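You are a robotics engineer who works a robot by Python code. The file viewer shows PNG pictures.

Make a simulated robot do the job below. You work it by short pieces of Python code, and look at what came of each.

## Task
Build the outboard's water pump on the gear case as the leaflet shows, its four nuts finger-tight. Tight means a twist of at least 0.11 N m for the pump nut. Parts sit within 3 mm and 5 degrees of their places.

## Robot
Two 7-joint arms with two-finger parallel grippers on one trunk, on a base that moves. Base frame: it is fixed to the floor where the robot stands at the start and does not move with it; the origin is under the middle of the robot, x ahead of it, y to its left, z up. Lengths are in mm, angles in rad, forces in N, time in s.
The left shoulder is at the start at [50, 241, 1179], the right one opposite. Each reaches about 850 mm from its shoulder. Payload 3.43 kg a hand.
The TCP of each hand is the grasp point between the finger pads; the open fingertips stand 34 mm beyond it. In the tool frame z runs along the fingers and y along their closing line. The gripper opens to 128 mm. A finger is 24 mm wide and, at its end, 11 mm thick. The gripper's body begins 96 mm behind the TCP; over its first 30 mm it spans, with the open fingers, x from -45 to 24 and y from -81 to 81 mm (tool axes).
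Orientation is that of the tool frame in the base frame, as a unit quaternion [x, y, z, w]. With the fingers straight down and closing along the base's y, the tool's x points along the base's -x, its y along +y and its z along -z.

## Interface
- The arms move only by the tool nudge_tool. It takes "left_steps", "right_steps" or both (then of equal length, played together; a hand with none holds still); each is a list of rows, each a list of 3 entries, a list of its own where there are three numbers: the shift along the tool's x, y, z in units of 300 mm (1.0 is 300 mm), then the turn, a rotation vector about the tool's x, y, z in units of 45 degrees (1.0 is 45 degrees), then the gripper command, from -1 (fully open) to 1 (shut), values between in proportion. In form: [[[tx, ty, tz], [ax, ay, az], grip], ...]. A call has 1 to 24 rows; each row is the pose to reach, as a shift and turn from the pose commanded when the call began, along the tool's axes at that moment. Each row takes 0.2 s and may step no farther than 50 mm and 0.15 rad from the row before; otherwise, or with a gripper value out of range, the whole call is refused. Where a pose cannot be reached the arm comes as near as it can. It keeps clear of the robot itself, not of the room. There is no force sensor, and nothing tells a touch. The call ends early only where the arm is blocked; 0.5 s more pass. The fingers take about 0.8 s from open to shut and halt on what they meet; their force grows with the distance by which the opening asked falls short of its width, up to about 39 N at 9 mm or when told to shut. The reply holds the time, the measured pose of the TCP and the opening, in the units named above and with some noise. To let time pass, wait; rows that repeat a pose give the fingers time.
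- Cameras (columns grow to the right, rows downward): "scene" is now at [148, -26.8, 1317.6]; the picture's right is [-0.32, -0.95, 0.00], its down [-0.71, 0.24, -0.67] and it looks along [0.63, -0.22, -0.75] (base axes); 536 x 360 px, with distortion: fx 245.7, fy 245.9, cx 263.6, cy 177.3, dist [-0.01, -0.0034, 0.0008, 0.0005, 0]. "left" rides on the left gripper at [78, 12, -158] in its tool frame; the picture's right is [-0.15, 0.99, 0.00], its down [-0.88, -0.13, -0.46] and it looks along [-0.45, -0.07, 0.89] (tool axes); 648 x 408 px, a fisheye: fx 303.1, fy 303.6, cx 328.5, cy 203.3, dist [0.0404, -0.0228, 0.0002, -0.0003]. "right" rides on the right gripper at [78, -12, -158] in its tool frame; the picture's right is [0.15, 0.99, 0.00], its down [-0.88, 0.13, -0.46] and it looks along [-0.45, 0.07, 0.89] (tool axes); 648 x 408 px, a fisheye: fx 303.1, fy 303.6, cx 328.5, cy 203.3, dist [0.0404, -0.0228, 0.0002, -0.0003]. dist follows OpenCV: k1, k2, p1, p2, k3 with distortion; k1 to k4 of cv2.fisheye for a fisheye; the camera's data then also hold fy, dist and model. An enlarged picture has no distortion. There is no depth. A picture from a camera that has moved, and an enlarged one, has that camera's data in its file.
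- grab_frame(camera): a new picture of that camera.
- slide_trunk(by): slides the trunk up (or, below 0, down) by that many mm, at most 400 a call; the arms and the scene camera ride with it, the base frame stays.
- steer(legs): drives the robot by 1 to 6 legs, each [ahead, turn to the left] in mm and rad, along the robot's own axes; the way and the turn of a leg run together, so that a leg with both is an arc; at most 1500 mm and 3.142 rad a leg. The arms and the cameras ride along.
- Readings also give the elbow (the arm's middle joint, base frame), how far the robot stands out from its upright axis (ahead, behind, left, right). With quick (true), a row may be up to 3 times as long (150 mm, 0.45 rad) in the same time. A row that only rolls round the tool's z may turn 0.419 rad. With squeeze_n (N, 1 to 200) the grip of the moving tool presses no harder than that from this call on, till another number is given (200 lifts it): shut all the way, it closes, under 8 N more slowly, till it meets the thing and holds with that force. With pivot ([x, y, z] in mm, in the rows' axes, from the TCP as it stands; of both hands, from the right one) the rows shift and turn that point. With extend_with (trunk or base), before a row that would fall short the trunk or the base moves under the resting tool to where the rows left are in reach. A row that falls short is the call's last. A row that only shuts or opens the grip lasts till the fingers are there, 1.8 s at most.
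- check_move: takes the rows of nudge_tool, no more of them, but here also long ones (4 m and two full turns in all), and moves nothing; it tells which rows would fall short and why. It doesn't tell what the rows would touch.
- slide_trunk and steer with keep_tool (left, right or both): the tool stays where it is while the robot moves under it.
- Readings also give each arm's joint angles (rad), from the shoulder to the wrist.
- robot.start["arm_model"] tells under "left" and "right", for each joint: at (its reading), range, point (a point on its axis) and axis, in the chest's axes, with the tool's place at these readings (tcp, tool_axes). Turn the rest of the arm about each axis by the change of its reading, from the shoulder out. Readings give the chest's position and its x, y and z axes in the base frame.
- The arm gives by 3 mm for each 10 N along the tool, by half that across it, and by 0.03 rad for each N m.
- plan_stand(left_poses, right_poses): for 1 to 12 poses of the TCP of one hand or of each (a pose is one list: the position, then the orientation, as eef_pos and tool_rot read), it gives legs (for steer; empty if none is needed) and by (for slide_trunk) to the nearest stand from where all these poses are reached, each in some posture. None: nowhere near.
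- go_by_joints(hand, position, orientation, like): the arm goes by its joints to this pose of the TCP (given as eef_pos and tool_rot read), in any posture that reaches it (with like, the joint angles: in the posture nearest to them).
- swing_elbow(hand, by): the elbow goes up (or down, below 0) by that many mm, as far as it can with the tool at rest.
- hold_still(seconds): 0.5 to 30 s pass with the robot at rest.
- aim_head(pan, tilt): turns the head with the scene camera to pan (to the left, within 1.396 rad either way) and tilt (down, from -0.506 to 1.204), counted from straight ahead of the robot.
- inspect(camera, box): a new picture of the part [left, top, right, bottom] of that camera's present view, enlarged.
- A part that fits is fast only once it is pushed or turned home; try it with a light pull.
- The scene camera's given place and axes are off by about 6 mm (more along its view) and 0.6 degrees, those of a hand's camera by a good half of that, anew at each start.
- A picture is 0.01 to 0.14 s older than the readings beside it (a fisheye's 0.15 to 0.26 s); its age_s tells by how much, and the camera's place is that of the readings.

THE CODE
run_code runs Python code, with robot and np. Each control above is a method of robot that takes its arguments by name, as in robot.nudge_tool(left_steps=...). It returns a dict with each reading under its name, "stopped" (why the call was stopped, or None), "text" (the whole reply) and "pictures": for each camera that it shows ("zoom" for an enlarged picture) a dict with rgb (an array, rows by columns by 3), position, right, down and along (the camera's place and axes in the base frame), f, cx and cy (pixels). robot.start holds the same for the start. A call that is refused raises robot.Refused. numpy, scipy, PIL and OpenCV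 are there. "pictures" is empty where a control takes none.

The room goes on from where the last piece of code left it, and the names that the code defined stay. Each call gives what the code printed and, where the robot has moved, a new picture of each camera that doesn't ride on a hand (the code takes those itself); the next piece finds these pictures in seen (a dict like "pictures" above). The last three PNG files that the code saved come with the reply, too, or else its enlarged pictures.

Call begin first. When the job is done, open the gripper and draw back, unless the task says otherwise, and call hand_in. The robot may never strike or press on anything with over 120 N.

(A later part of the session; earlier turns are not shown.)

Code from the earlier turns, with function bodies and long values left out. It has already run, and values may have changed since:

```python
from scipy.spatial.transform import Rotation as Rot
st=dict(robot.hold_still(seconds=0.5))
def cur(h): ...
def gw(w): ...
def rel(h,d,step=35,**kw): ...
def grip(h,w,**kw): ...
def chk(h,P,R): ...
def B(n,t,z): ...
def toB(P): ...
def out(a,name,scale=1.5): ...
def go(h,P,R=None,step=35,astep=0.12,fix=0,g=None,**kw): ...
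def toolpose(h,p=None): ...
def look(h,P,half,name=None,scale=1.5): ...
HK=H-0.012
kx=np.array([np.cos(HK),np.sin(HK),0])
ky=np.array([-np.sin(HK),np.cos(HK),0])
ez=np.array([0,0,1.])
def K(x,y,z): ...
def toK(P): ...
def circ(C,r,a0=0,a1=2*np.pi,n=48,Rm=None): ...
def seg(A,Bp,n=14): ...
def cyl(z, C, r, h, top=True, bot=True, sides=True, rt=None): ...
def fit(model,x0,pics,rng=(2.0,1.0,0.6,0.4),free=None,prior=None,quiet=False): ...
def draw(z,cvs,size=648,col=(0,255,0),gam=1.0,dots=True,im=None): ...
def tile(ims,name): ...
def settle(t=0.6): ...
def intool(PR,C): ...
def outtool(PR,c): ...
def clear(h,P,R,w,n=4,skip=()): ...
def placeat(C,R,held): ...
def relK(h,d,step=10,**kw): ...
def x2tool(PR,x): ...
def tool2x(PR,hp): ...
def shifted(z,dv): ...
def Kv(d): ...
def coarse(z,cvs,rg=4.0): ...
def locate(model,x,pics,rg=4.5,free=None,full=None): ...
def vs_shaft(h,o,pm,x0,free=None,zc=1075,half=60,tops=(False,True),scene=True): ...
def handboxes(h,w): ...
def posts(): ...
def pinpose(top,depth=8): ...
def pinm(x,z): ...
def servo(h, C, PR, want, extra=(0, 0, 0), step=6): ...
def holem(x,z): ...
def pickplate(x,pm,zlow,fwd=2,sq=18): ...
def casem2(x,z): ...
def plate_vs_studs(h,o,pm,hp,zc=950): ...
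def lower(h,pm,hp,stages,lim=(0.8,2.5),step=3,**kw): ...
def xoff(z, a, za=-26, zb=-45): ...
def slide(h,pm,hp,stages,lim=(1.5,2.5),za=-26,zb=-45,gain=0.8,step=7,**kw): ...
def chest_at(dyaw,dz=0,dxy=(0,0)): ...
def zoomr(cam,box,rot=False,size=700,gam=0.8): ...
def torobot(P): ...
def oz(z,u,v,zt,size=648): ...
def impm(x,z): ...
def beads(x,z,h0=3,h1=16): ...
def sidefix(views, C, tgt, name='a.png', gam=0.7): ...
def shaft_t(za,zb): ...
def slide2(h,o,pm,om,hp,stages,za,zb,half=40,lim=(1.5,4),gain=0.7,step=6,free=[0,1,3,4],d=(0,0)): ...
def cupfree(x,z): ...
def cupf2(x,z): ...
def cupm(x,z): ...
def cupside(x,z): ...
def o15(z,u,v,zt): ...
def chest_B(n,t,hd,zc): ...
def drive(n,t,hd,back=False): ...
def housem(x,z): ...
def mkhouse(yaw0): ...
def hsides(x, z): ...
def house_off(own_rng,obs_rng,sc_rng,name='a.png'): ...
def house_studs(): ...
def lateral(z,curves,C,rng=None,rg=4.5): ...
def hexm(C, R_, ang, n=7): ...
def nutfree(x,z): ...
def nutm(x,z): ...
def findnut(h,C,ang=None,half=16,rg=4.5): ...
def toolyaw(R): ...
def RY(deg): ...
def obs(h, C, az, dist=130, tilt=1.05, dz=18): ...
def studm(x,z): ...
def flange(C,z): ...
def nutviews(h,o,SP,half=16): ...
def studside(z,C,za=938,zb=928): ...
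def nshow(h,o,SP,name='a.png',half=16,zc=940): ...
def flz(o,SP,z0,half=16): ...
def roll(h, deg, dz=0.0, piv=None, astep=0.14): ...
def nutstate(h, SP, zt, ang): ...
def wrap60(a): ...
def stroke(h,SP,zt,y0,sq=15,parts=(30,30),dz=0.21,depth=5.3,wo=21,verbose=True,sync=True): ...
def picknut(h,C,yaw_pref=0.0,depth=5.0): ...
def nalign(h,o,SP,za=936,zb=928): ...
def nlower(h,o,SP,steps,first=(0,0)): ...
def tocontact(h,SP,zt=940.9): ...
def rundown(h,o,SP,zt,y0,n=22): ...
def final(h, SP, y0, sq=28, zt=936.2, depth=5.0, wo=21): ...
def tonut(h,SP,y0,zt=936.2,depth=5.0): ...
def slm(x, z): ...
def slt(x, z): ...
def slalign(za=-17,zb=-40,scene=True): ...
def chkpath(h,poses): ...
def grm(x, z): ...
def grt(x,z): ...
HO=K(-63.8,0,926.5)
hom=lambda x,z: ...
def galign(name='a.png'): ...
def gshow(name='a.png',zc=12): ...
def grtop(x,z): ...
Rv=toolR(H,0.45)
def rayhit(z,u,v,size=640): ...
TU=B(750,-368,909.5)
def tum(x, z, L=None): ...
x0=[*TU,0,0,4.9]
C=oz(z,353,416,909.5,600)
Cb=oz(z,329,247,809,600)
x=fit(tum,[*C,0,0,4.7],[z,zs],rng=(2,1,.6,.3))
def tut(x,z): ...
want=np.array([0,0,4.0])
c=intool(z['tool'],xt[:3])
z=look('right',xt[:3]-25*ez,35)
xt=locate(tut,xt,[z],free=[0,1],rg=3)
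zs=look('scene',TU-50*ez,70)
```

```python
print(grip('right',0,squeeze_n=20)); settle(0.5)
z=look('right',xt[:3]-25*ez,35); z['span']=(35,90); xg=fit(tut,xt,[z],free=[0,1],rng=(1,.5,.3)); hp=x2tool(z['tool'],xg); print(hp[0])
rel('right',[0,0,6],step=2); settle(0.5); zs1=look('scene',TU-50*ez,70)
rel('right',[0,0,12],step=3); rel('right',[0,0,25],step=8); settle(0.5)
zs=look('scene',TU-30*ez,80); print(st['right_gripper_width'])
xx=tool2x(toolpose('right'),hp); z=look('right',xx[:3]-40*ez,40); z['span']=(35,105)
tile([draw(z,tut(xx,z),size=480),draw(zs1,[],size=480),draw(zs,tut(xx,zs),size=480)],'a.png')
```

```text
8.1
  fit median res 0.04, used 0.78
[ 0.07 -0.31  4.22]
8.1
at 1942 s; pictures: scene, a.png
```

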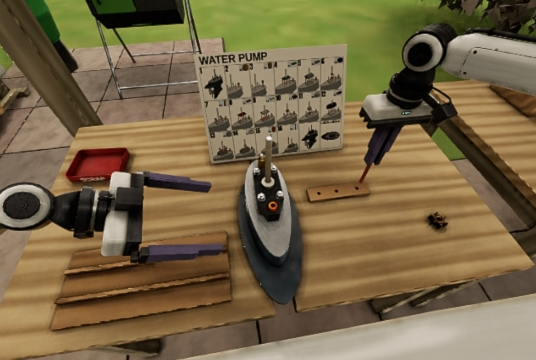

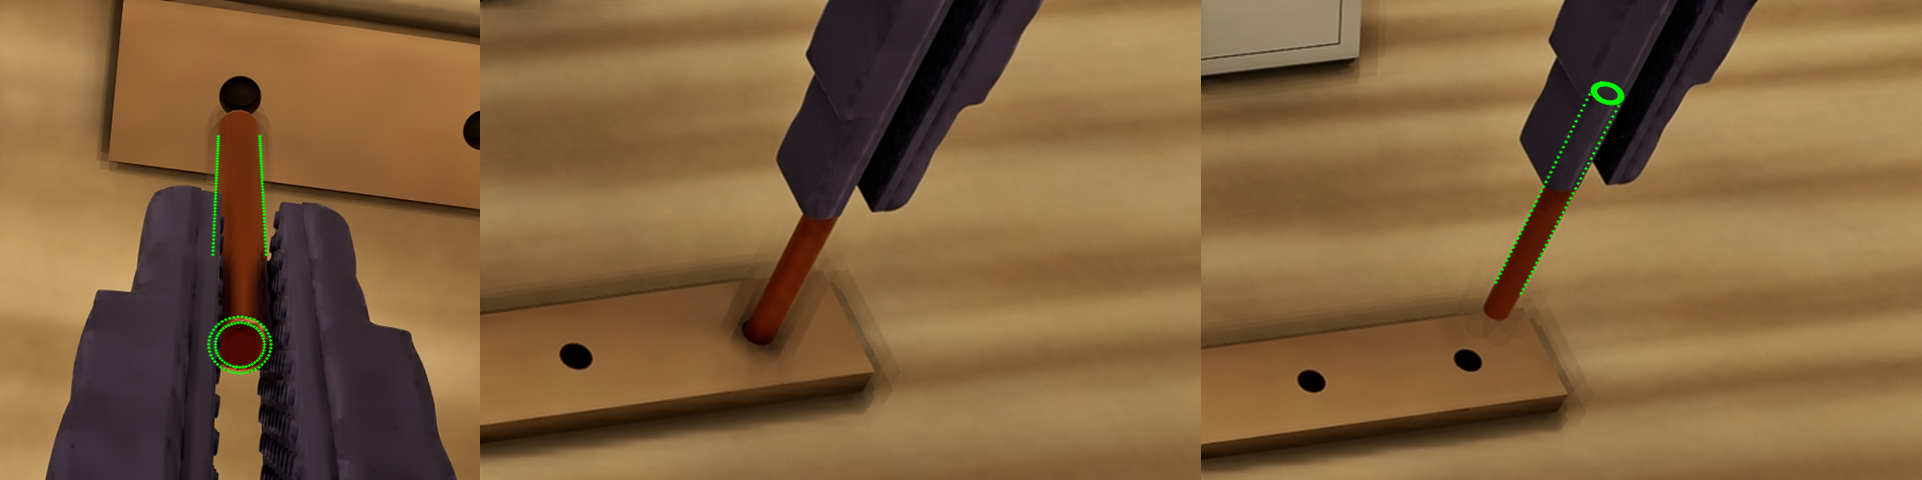

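```python
p0=cur('right')[0]; go('right',np.r_[p0[:2],1100],RY(0),step=20)
Pm=K(-64,-170,1100); go('right',Pm,RY(90),step=20); go('right',Pm,RY(180))
Rg=RY(180); Ph=placeat(K(-63.3,0.3,937+110+28),Rg,hp[0]); print(toK(Ph),chk('right',Ph,Rg),clear('right',Ph-[0,0,50],Rg,9))
go('right',np.r_[Ph[:2],1095],Rg,step=20); go('right',Ph,Rg,step=8); settle(0.6)
PR=toolpose('right'); ax=(PR[1]*hp[1]).apply([0,0,1]); v=np.cross(ez,ax); hp=x2tool(PR,np.r_[outtool(PR,hp[0]),50*(v@kx),50*(v@ky),0]); xx=tool2x(PR,hp); print(toK(xx[:3]),xx[3:])
zo=look('left',HO+[0,0,60],55); zs=look('scene',HO+[0,0,55],45); z=look('right',HO+[0,0,50],35)
for q in (zo,zs,z): q['span']=(35,108)
tile([draw(z,tut(xx,z),size=540,gam=0.7),draw(zo,tut(xx,zo),size=540,gam=0.7)[::-1,::-1],draw(zs,tut(xx,zs),size=540,gam=0.7)],'a.png')
```

```text
[ -63.37   -0.01 1079.22] every row is in reach [(44.6, 'shaft', 'fin+1'), (44.6, 'shaft', 'fin-1'), (45.6, 'shaft', 'tip+1'), (45.6, 'shaft', 'tip-1')]
[ -64.66    2.68 1076.04] [ 0.13 -0.11  0.  ]
at 1954 s; pictures: scene, a.png
```

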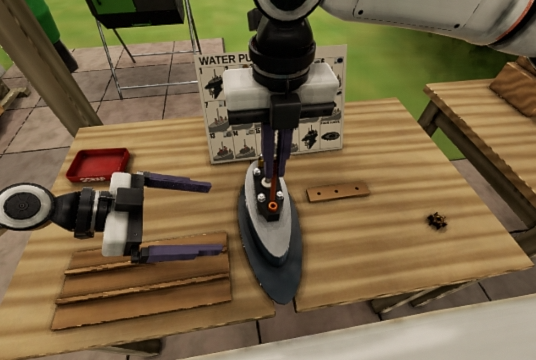

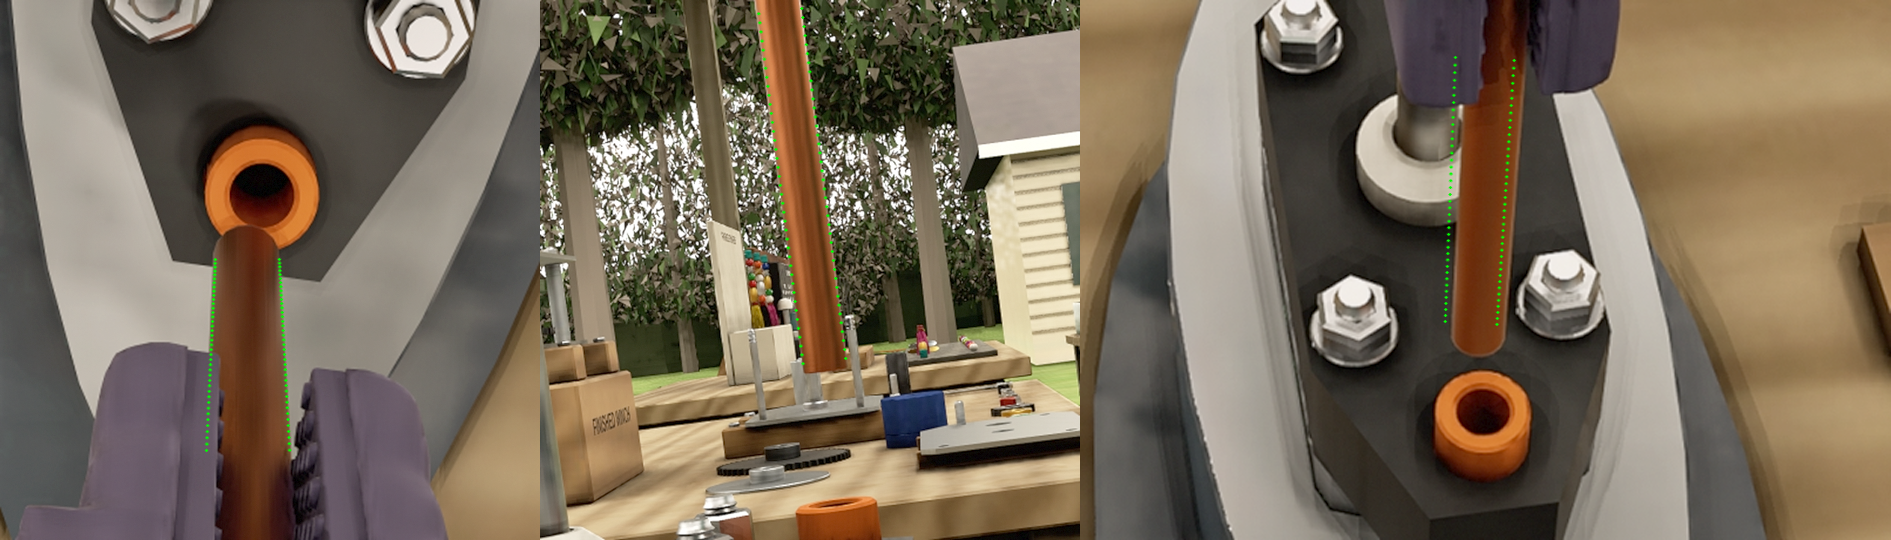

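```python
def talign(name='a.png',cams=('left','scene')):
    PR=toolpose('right'); xx=tool2x(PR,hp); ax=(PR[1]*hp[1]).apply([0,0,1]); E=xx[:3]-110*ax; A=[];bb=[];ims=[]; print('end',toK(E))
    for cam in cams:
        zo=look(cam,HO+[0,0,18],20); dv=E-zo['position']; e=np.cross(dv,ez); e/=np.linalg.norm(e)
        cv=cyl(zo,E+[0,0,20],4.5,17,top=False,bot=False); e,yp=lateral(zo,cv,E)
        Hc=np.r_[E[:2],936.6]; hv=cyl(zo,Hc,8.72,9,top=False,bot=False) if cam=='left' else [circ(Hc-0.4*ez,8.72,n=50)]+cyl(zo,Hc,8.72,9,top=False,bot=True)
        s1=coarse(zo,hv,3.0); s1=(s1-e*(s1@e))*(cam!='left'); hv=[q+s1 for q in hv]; e,yt=lateral(zo,hv,E)
        A.append([e@kx,e@ky]); bb.append(yt-yp); im=draw(zo,[q+yp*e for q in cv]+[q+yt*e for q in hv],size=540,gam=0.7); ims.append(im[::-1,::-1] if cam=='left' else im)
    d=np.linalg.solve(np.array(A),np.array(bb)); print('lateral',np.array(bb),'move',d)
    tile([draw(look('right',HO+[0,0,14],20),[],size=540,gam=0.7)]+ims,name); return d
relK('right',[0.6,-0.8,-22],step=6); settle(0.6)
d=talign()
```

```text
end [-63.31   2.51 942.41]
lateral [-0.07  1.86] move [ 0.21 -1.95]
at 1956 s; pictures: scene, a.png
```

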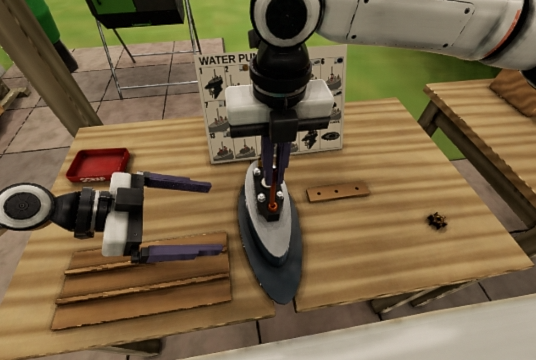

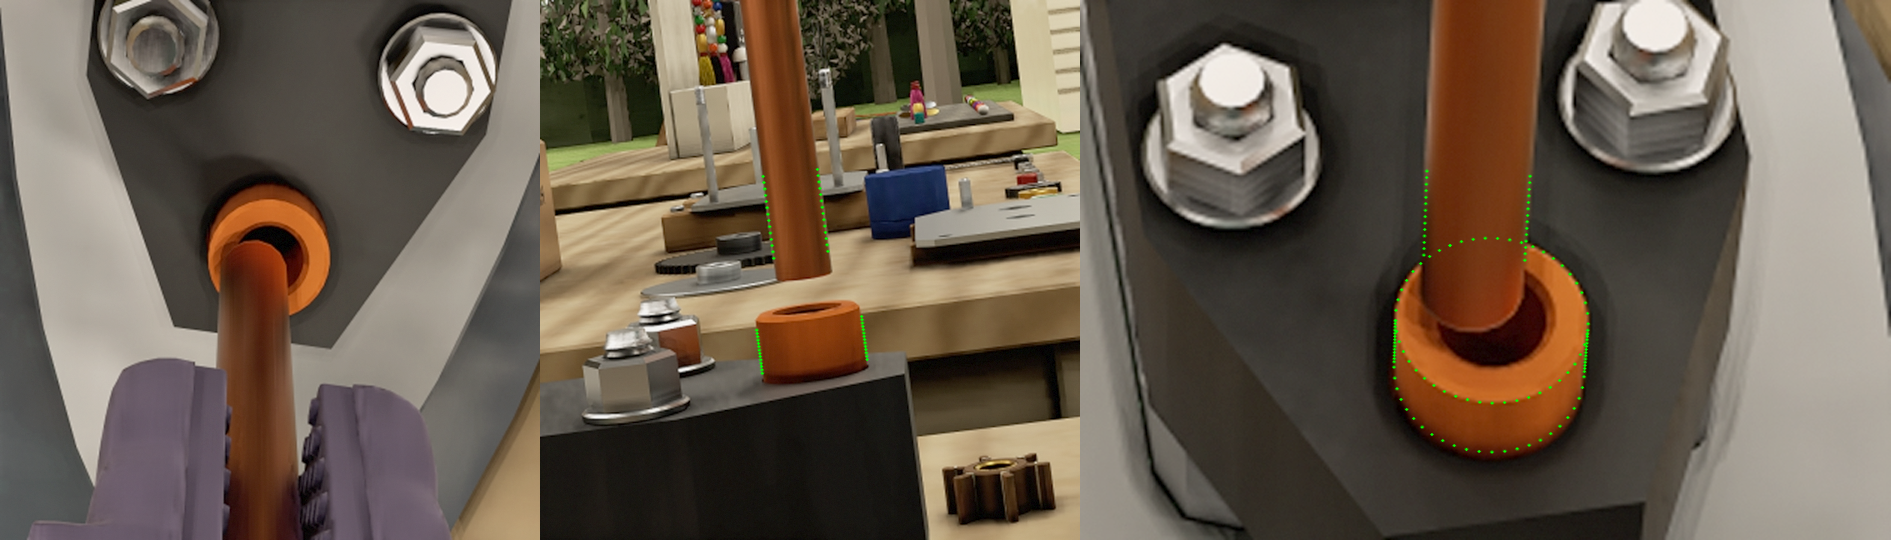

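```python
relK('right',[0.15,-1.4,-3.5],step=2); settle(0.6)
d=talign()
for k in range(2):
    if np.linalg.norm(d)<0.55 or np.linalg.norm(d)>3: break
    relK('right',[d[0]*0.6,d[1]*0.6,0]); settle(0.6); d=talign()
```

```text
end [-63.65   0.28 939.34]
lateral [-0.57  0.26] move [ 0.6 -0.4]
end [-63.61   0.33 939.34]
lateral [-0.54  0.3 ] move [ 0.57 -0.44]
end [-62.03   1.08 938.5 ]
lateral [0.62 0.33] move [-0.61 -0.2 ]
at 1959 s; pictures: scene, a.png
```

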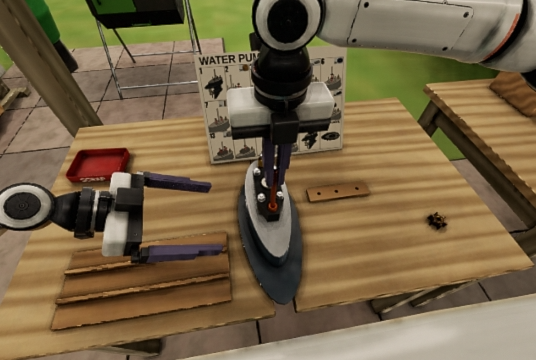

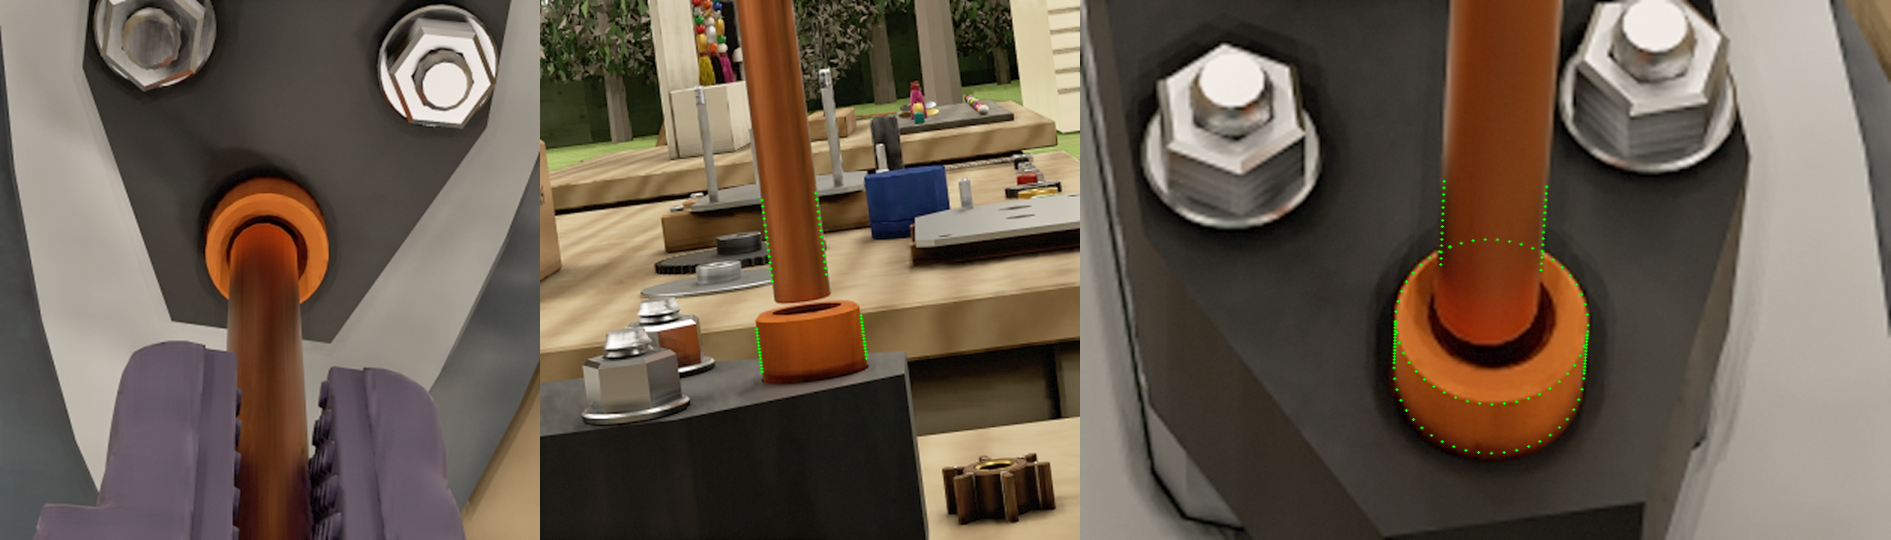

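```python
def tring(x,z): return [circ(x[:3],4.5),circ(x[:3],3.55)]
def tstate():
    PR=toolpose('right'); xx=tool2x(PR,hp); z=look('right',xx[:3],20); a=fit(lambda x,zz:[circ(x[:3],3.55)],xx[:3],[z],free=[0,1],rng=(1.2,.6,.3),quiet=True)
    sl=intool(z['tool'],a)-hp[0]; print('top',toK(xx[:3]),'slip',sl,'w',st['right_gripper_width']); return sl,xx[2]
s0,_=tstate(); io=[]
for k,dz in enumerate((2.5,2,3)):
    relK('right',[-0.3*(k==0),-0.1*(k==0),-dz],step=1); settle(0.5); sl,zt=tstate()
    zo=look('left',HO+[0,0,18],20); io.append(draw(zo,[],size=480,gam=0.7)[::-1,::-1])
    if np.abs(sl-s0).max()>0.3: print('halt'); break
io.append(draw(look('right',HO+[0,0,14],20),[],size=480,gam=0.7)); tile(io,'a.png')
```

```text
top [ -62.2     0.89 1048.5 ] slip [0.16 0.08 0.  ] w 8.1
top [ -62.41    1.07 1046.09] slip [0.16 0.09 0.  ] w 8.1
top [ -62.85    0.2  1043.77] slip [0.16 0.09 0.  ] w 8.1
top [ -62.88   -0.16 1041.85] slip [0.15 0.07 0.  ] w 8.1
at 1963 s; pictures: scene, a.png
```

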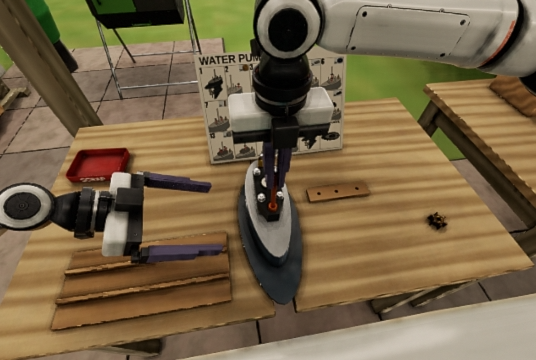

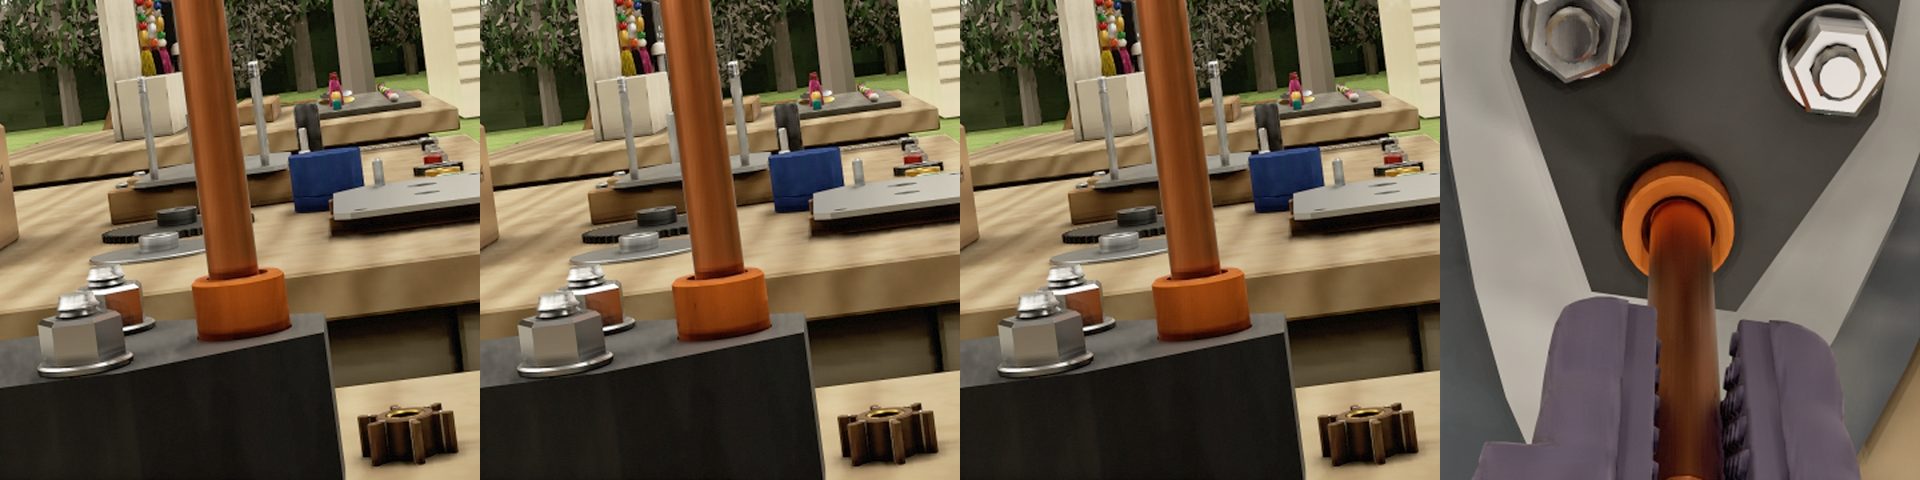

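```python
for k,dz in enumerate((4,4,3,3,2,2,2)):
    relK('right',[0,0,-dz],step=1.5); settle(0.5); sl,zt=tstate()
    if np.abs(sl-s0).max()>0.3: print('halt'); break
zo=look('left',HO+[0,0,55],60); z=look('right',HO+[0,0,60],30)
tile([draw(zo,[],size=560,gam=0.7)[::-1,::-1],draw(z,[],size=560,gam=0.7)],'a.png')
```

```text
top [ -61.44    0.37 1038.95] slip [0.16 0.08 0.  ] w 8.1
top [ -61.85    0.73 1035.26] slip [0.16 0.08 0.  ] w 8.1
top [ -62.4    -0.1  1030.97] slip [0.16 0.07 0.  ] w 8.1
top [ -63.07   -1.21 1027.5 ] slip [0.16 0.08 0.  ] w 8.1
top [ -62.02    0.12 1026.4 ] slip [0.17 0.09 0.  ] w 8.1
top [ -62.66    0.76 1025.74] slip [0.16 0.07 0.  ] w 8.1
top [ -62.73    0.99 1025.65] slip [0.17 0.08 0.  ] w 8.1
at 1972 s; pictures: scene, a.png
```

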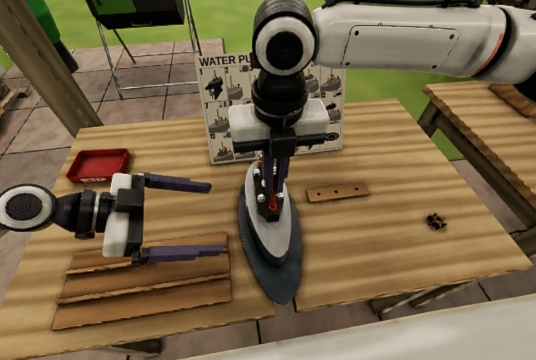

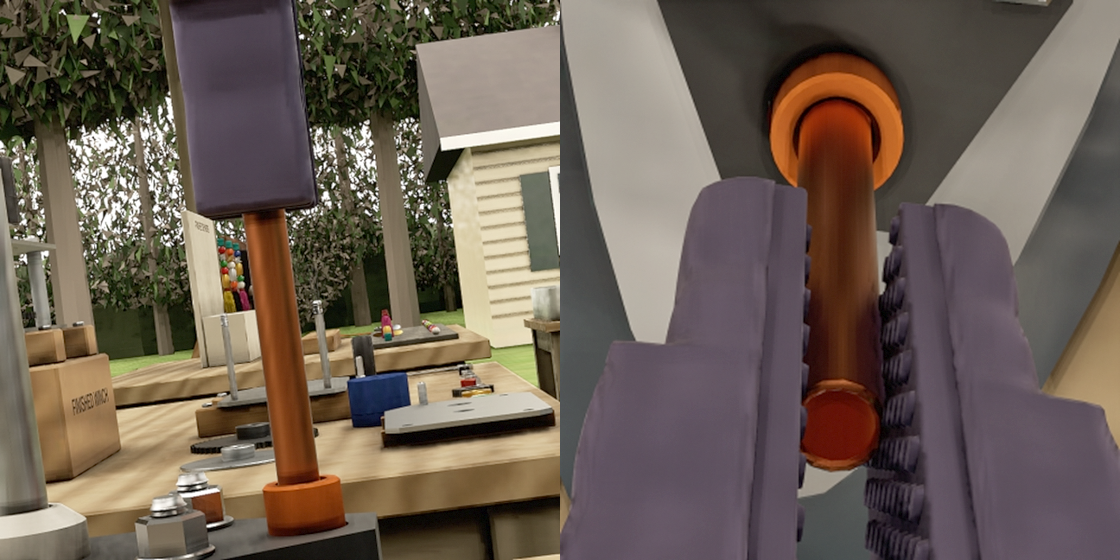

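```python
relK('right',[0,0,-2],step=1); settle(0.5); sl,zt=tstate()
relK('right',[0,0,4.5],step=1); settle(0.5); sl,zt=tstate()
print(grip('right',26)); settle(0.5); relK('right',[0,0,20],step=5); relK('right',[0,0,45],step=12); settle(0.6)
TT=K(-63,0.3,1025.7)
zo=look('left',TT-50*ez,70); zs=look('scene',TT-45*ez,50); z=look('right',TT-30*ez,30)
zo['top']=False
for q in (zo,zs,z): q['span']=(4,85)
pics=[]
for q in (zo,zs,z):
    e,y=lateral(q,tut([*TT,0,0],q),TT,rg=3); pics.append(shifted(q,-y*e)); pics[-1]['span']=q['span']; pics[-1]['top']=q.get('top',True)
x=fit(tut,[*TT,0,0],pics,rng=(1.5,.7,.3)); print(toK(x[:3]),'lean deg',np.degrees(x[3:5]/50))
tile([draw(pics[0],tut(x,pics[0]),size=540,gam=0.7)[::-1,::-1],draw(pics[1],tut(x,pics[1]),size=540,gam=0.7),draw(pics[2],tut(x,pics[2]),size=540,gam=0.7)],'a.png')
```

```text
top [ -63.22    1.44 1026.23] slip [0.17 0.09 0.  ] w 8.1
top [ -62.21    0.76 1026.29] slip [0.15 0.08 0.  ] w 8.1
25.8
  fit median res 0.11, used 0.95
[ -62.35    0.28 1024.65] lean deg [0.15 0.6 ]
at 1979 s; pictures: scene, a.png
```

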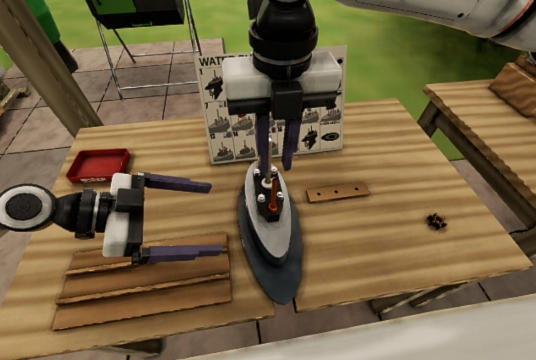

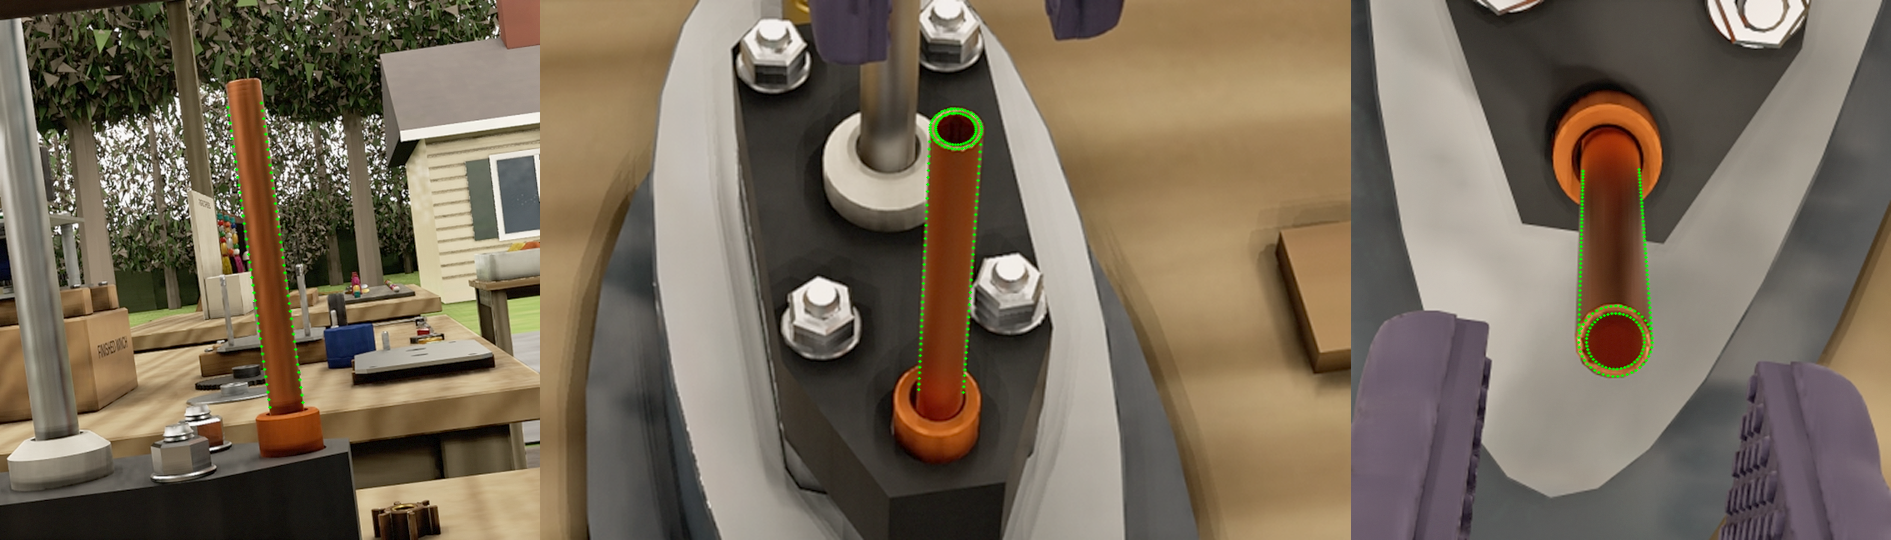

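```python
relK('right',[0,0,50],step=20); go('right',K(-64,-200,1140),RY(90),step=25)
P,Ro=obs('right',K(10,0,935),-90,dist=170); print(chk('right',P+[0,0,100],Ro),chk('right',P,Ro),toB(P))
go('right',P+[0,0,100],Ro,g=-1,step=25); go('right',P,Ro,step=20)
P,Ro=obs('left',K(10,0,935),90,dist=170); print(chk('left',P,Ro)); go('left',P,Ro,step=20); settle(0.6)
a1=draw(look('left',K(12,0,945),120),[],size=900,gam=0.65)[::-1,::-1]; a2=draw(look('right',K(12,0,945),120),[],size=900,gam=0.65)[::-1,::-1]
tile([a1,a2],'a.png')
a1=draw(look('left',K(15,0,905),75),[],size=900,gam=0.55)[::-1,::-1]; a2=draw(look('right',K(15,0,905),75),[],size=900,gam=0.55)[::-1,::-1]
tile([a1,a2],'b.png')
```

```text
every row is in reach every row is in reach [ 730.26 -271.31  953.  ]
every row is in reach
at 1989 s; pictures: scene, a.png, b.png
```

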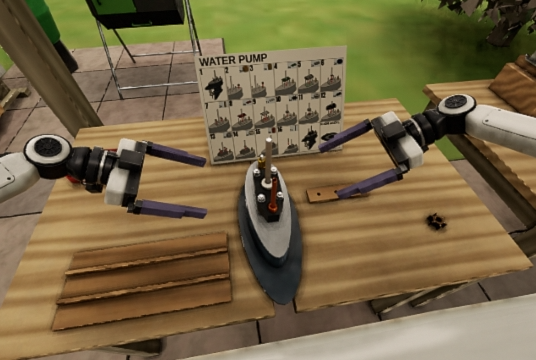

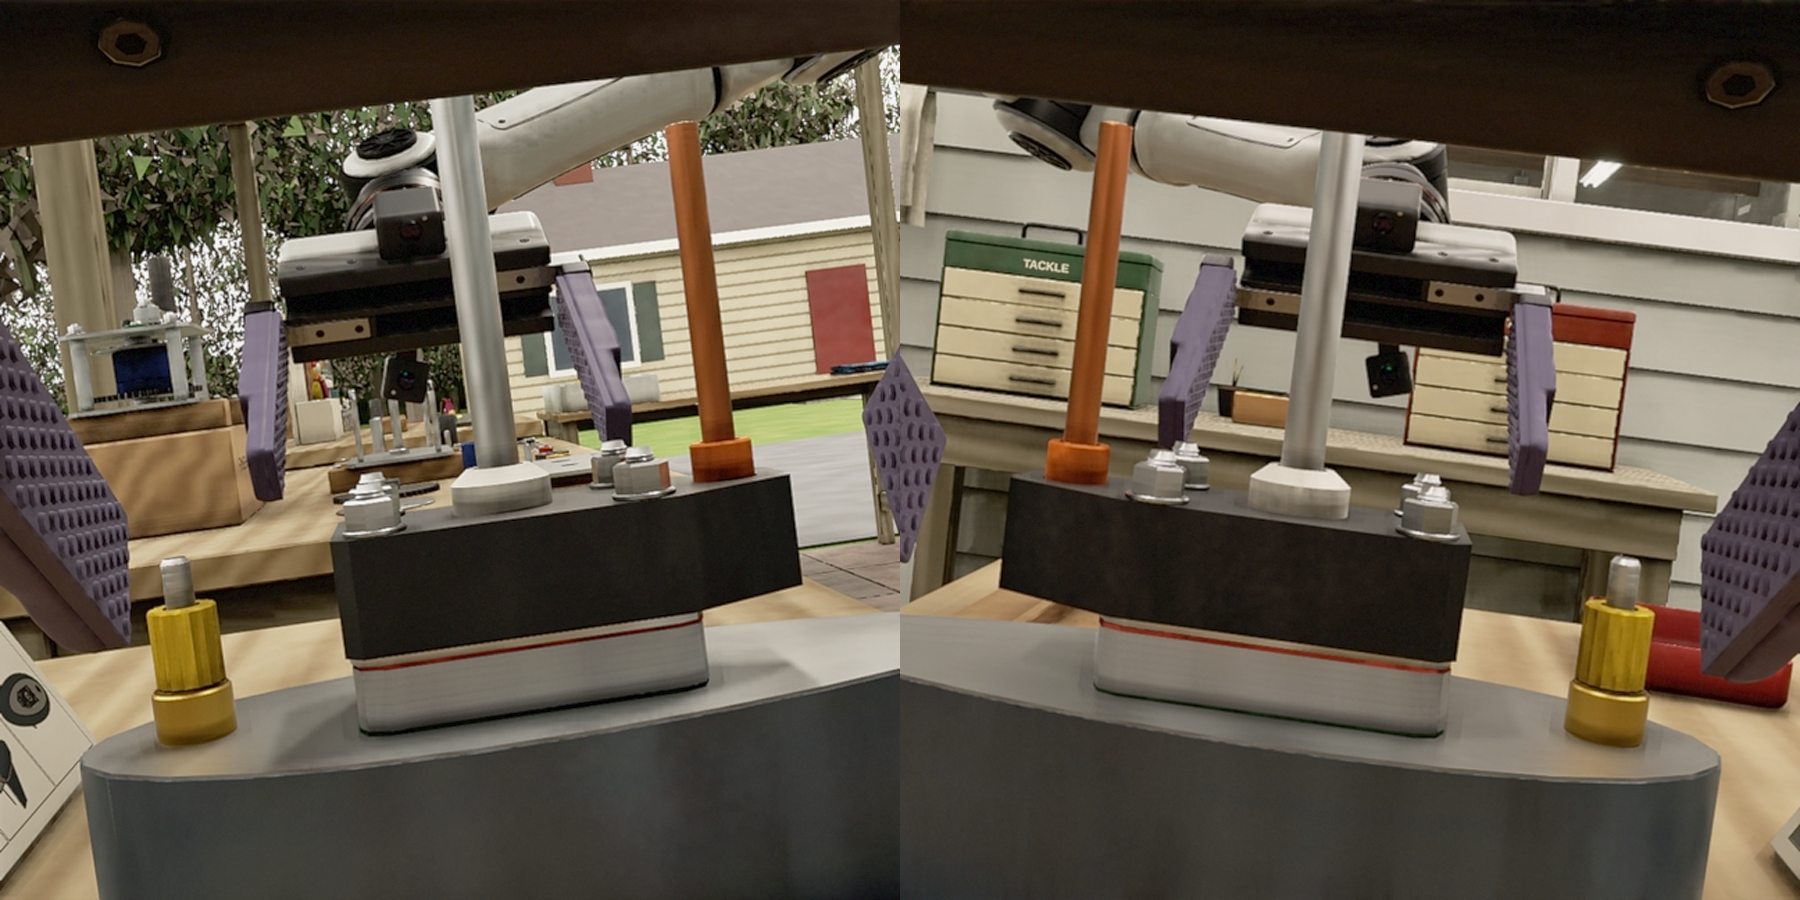

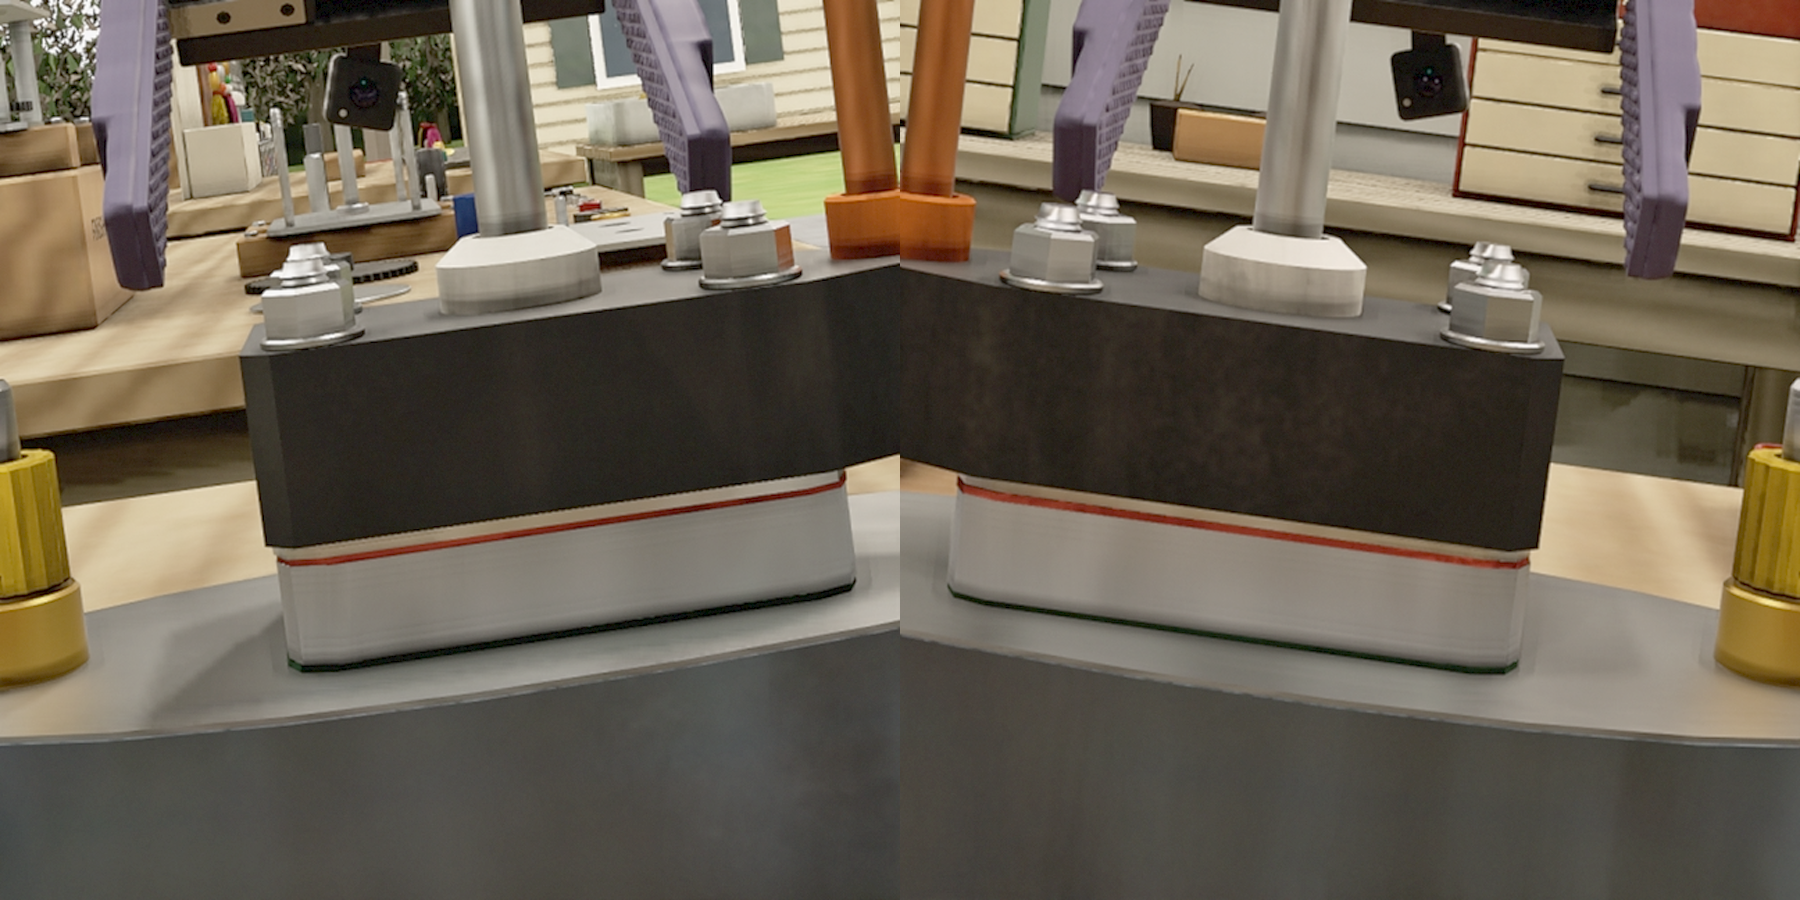

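```python
p,R=cur('left'); go('left',p+[0,0,110]+70*ky,R,step=25,g=-1)
p,R=cur('right'); go('right',p+[0,0,110]-70*ky,R,step=25,g=-1)
settle(3)
print(toK(cur('left')[0]),toK(cur('right')[0]),st['left_gripper_width'],st['right_gripper_width'])
out(draw(look('scene',K(0,0,950),110),[],size=700,gam=0.75),'a.png',1)
```

```text
[   8.04  239.88 1066.4 ] [   8.84 -242.56 1066.6 ] 127.6 127.4
at 1995 s; pictures: scene, a.png
```

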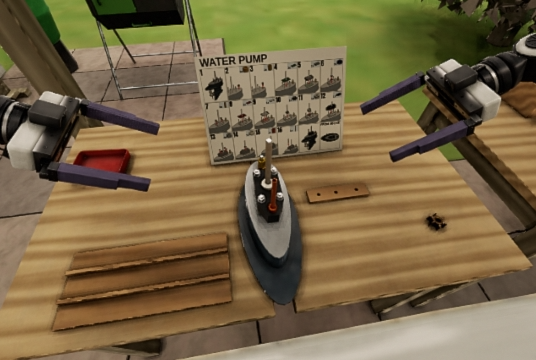

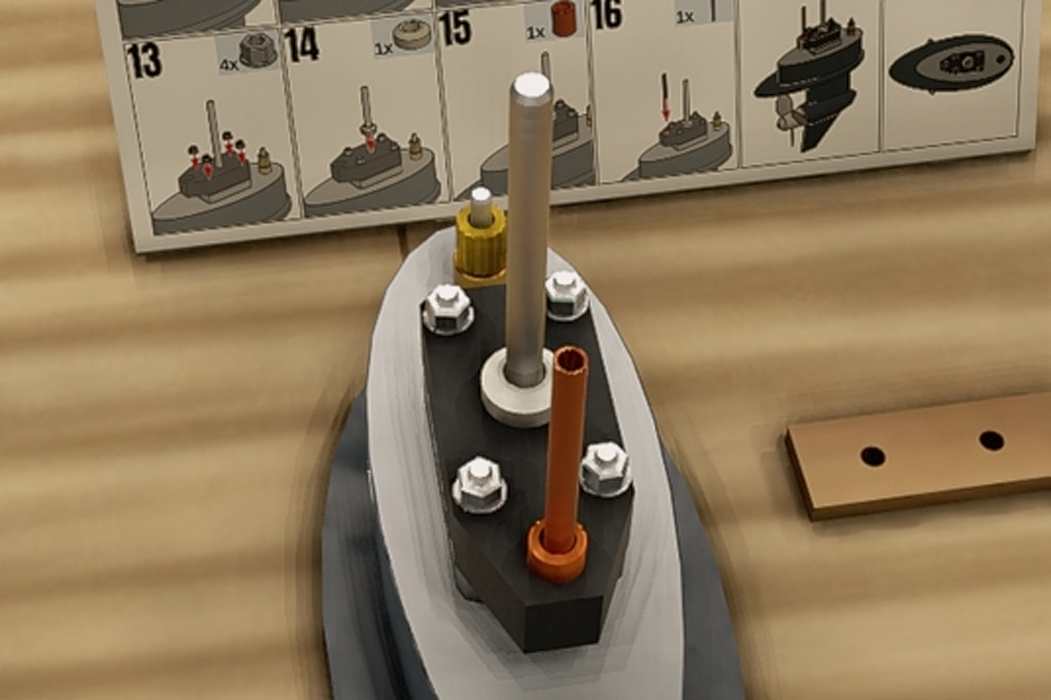

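Request:
hand_in()

```text
Handed in.
```

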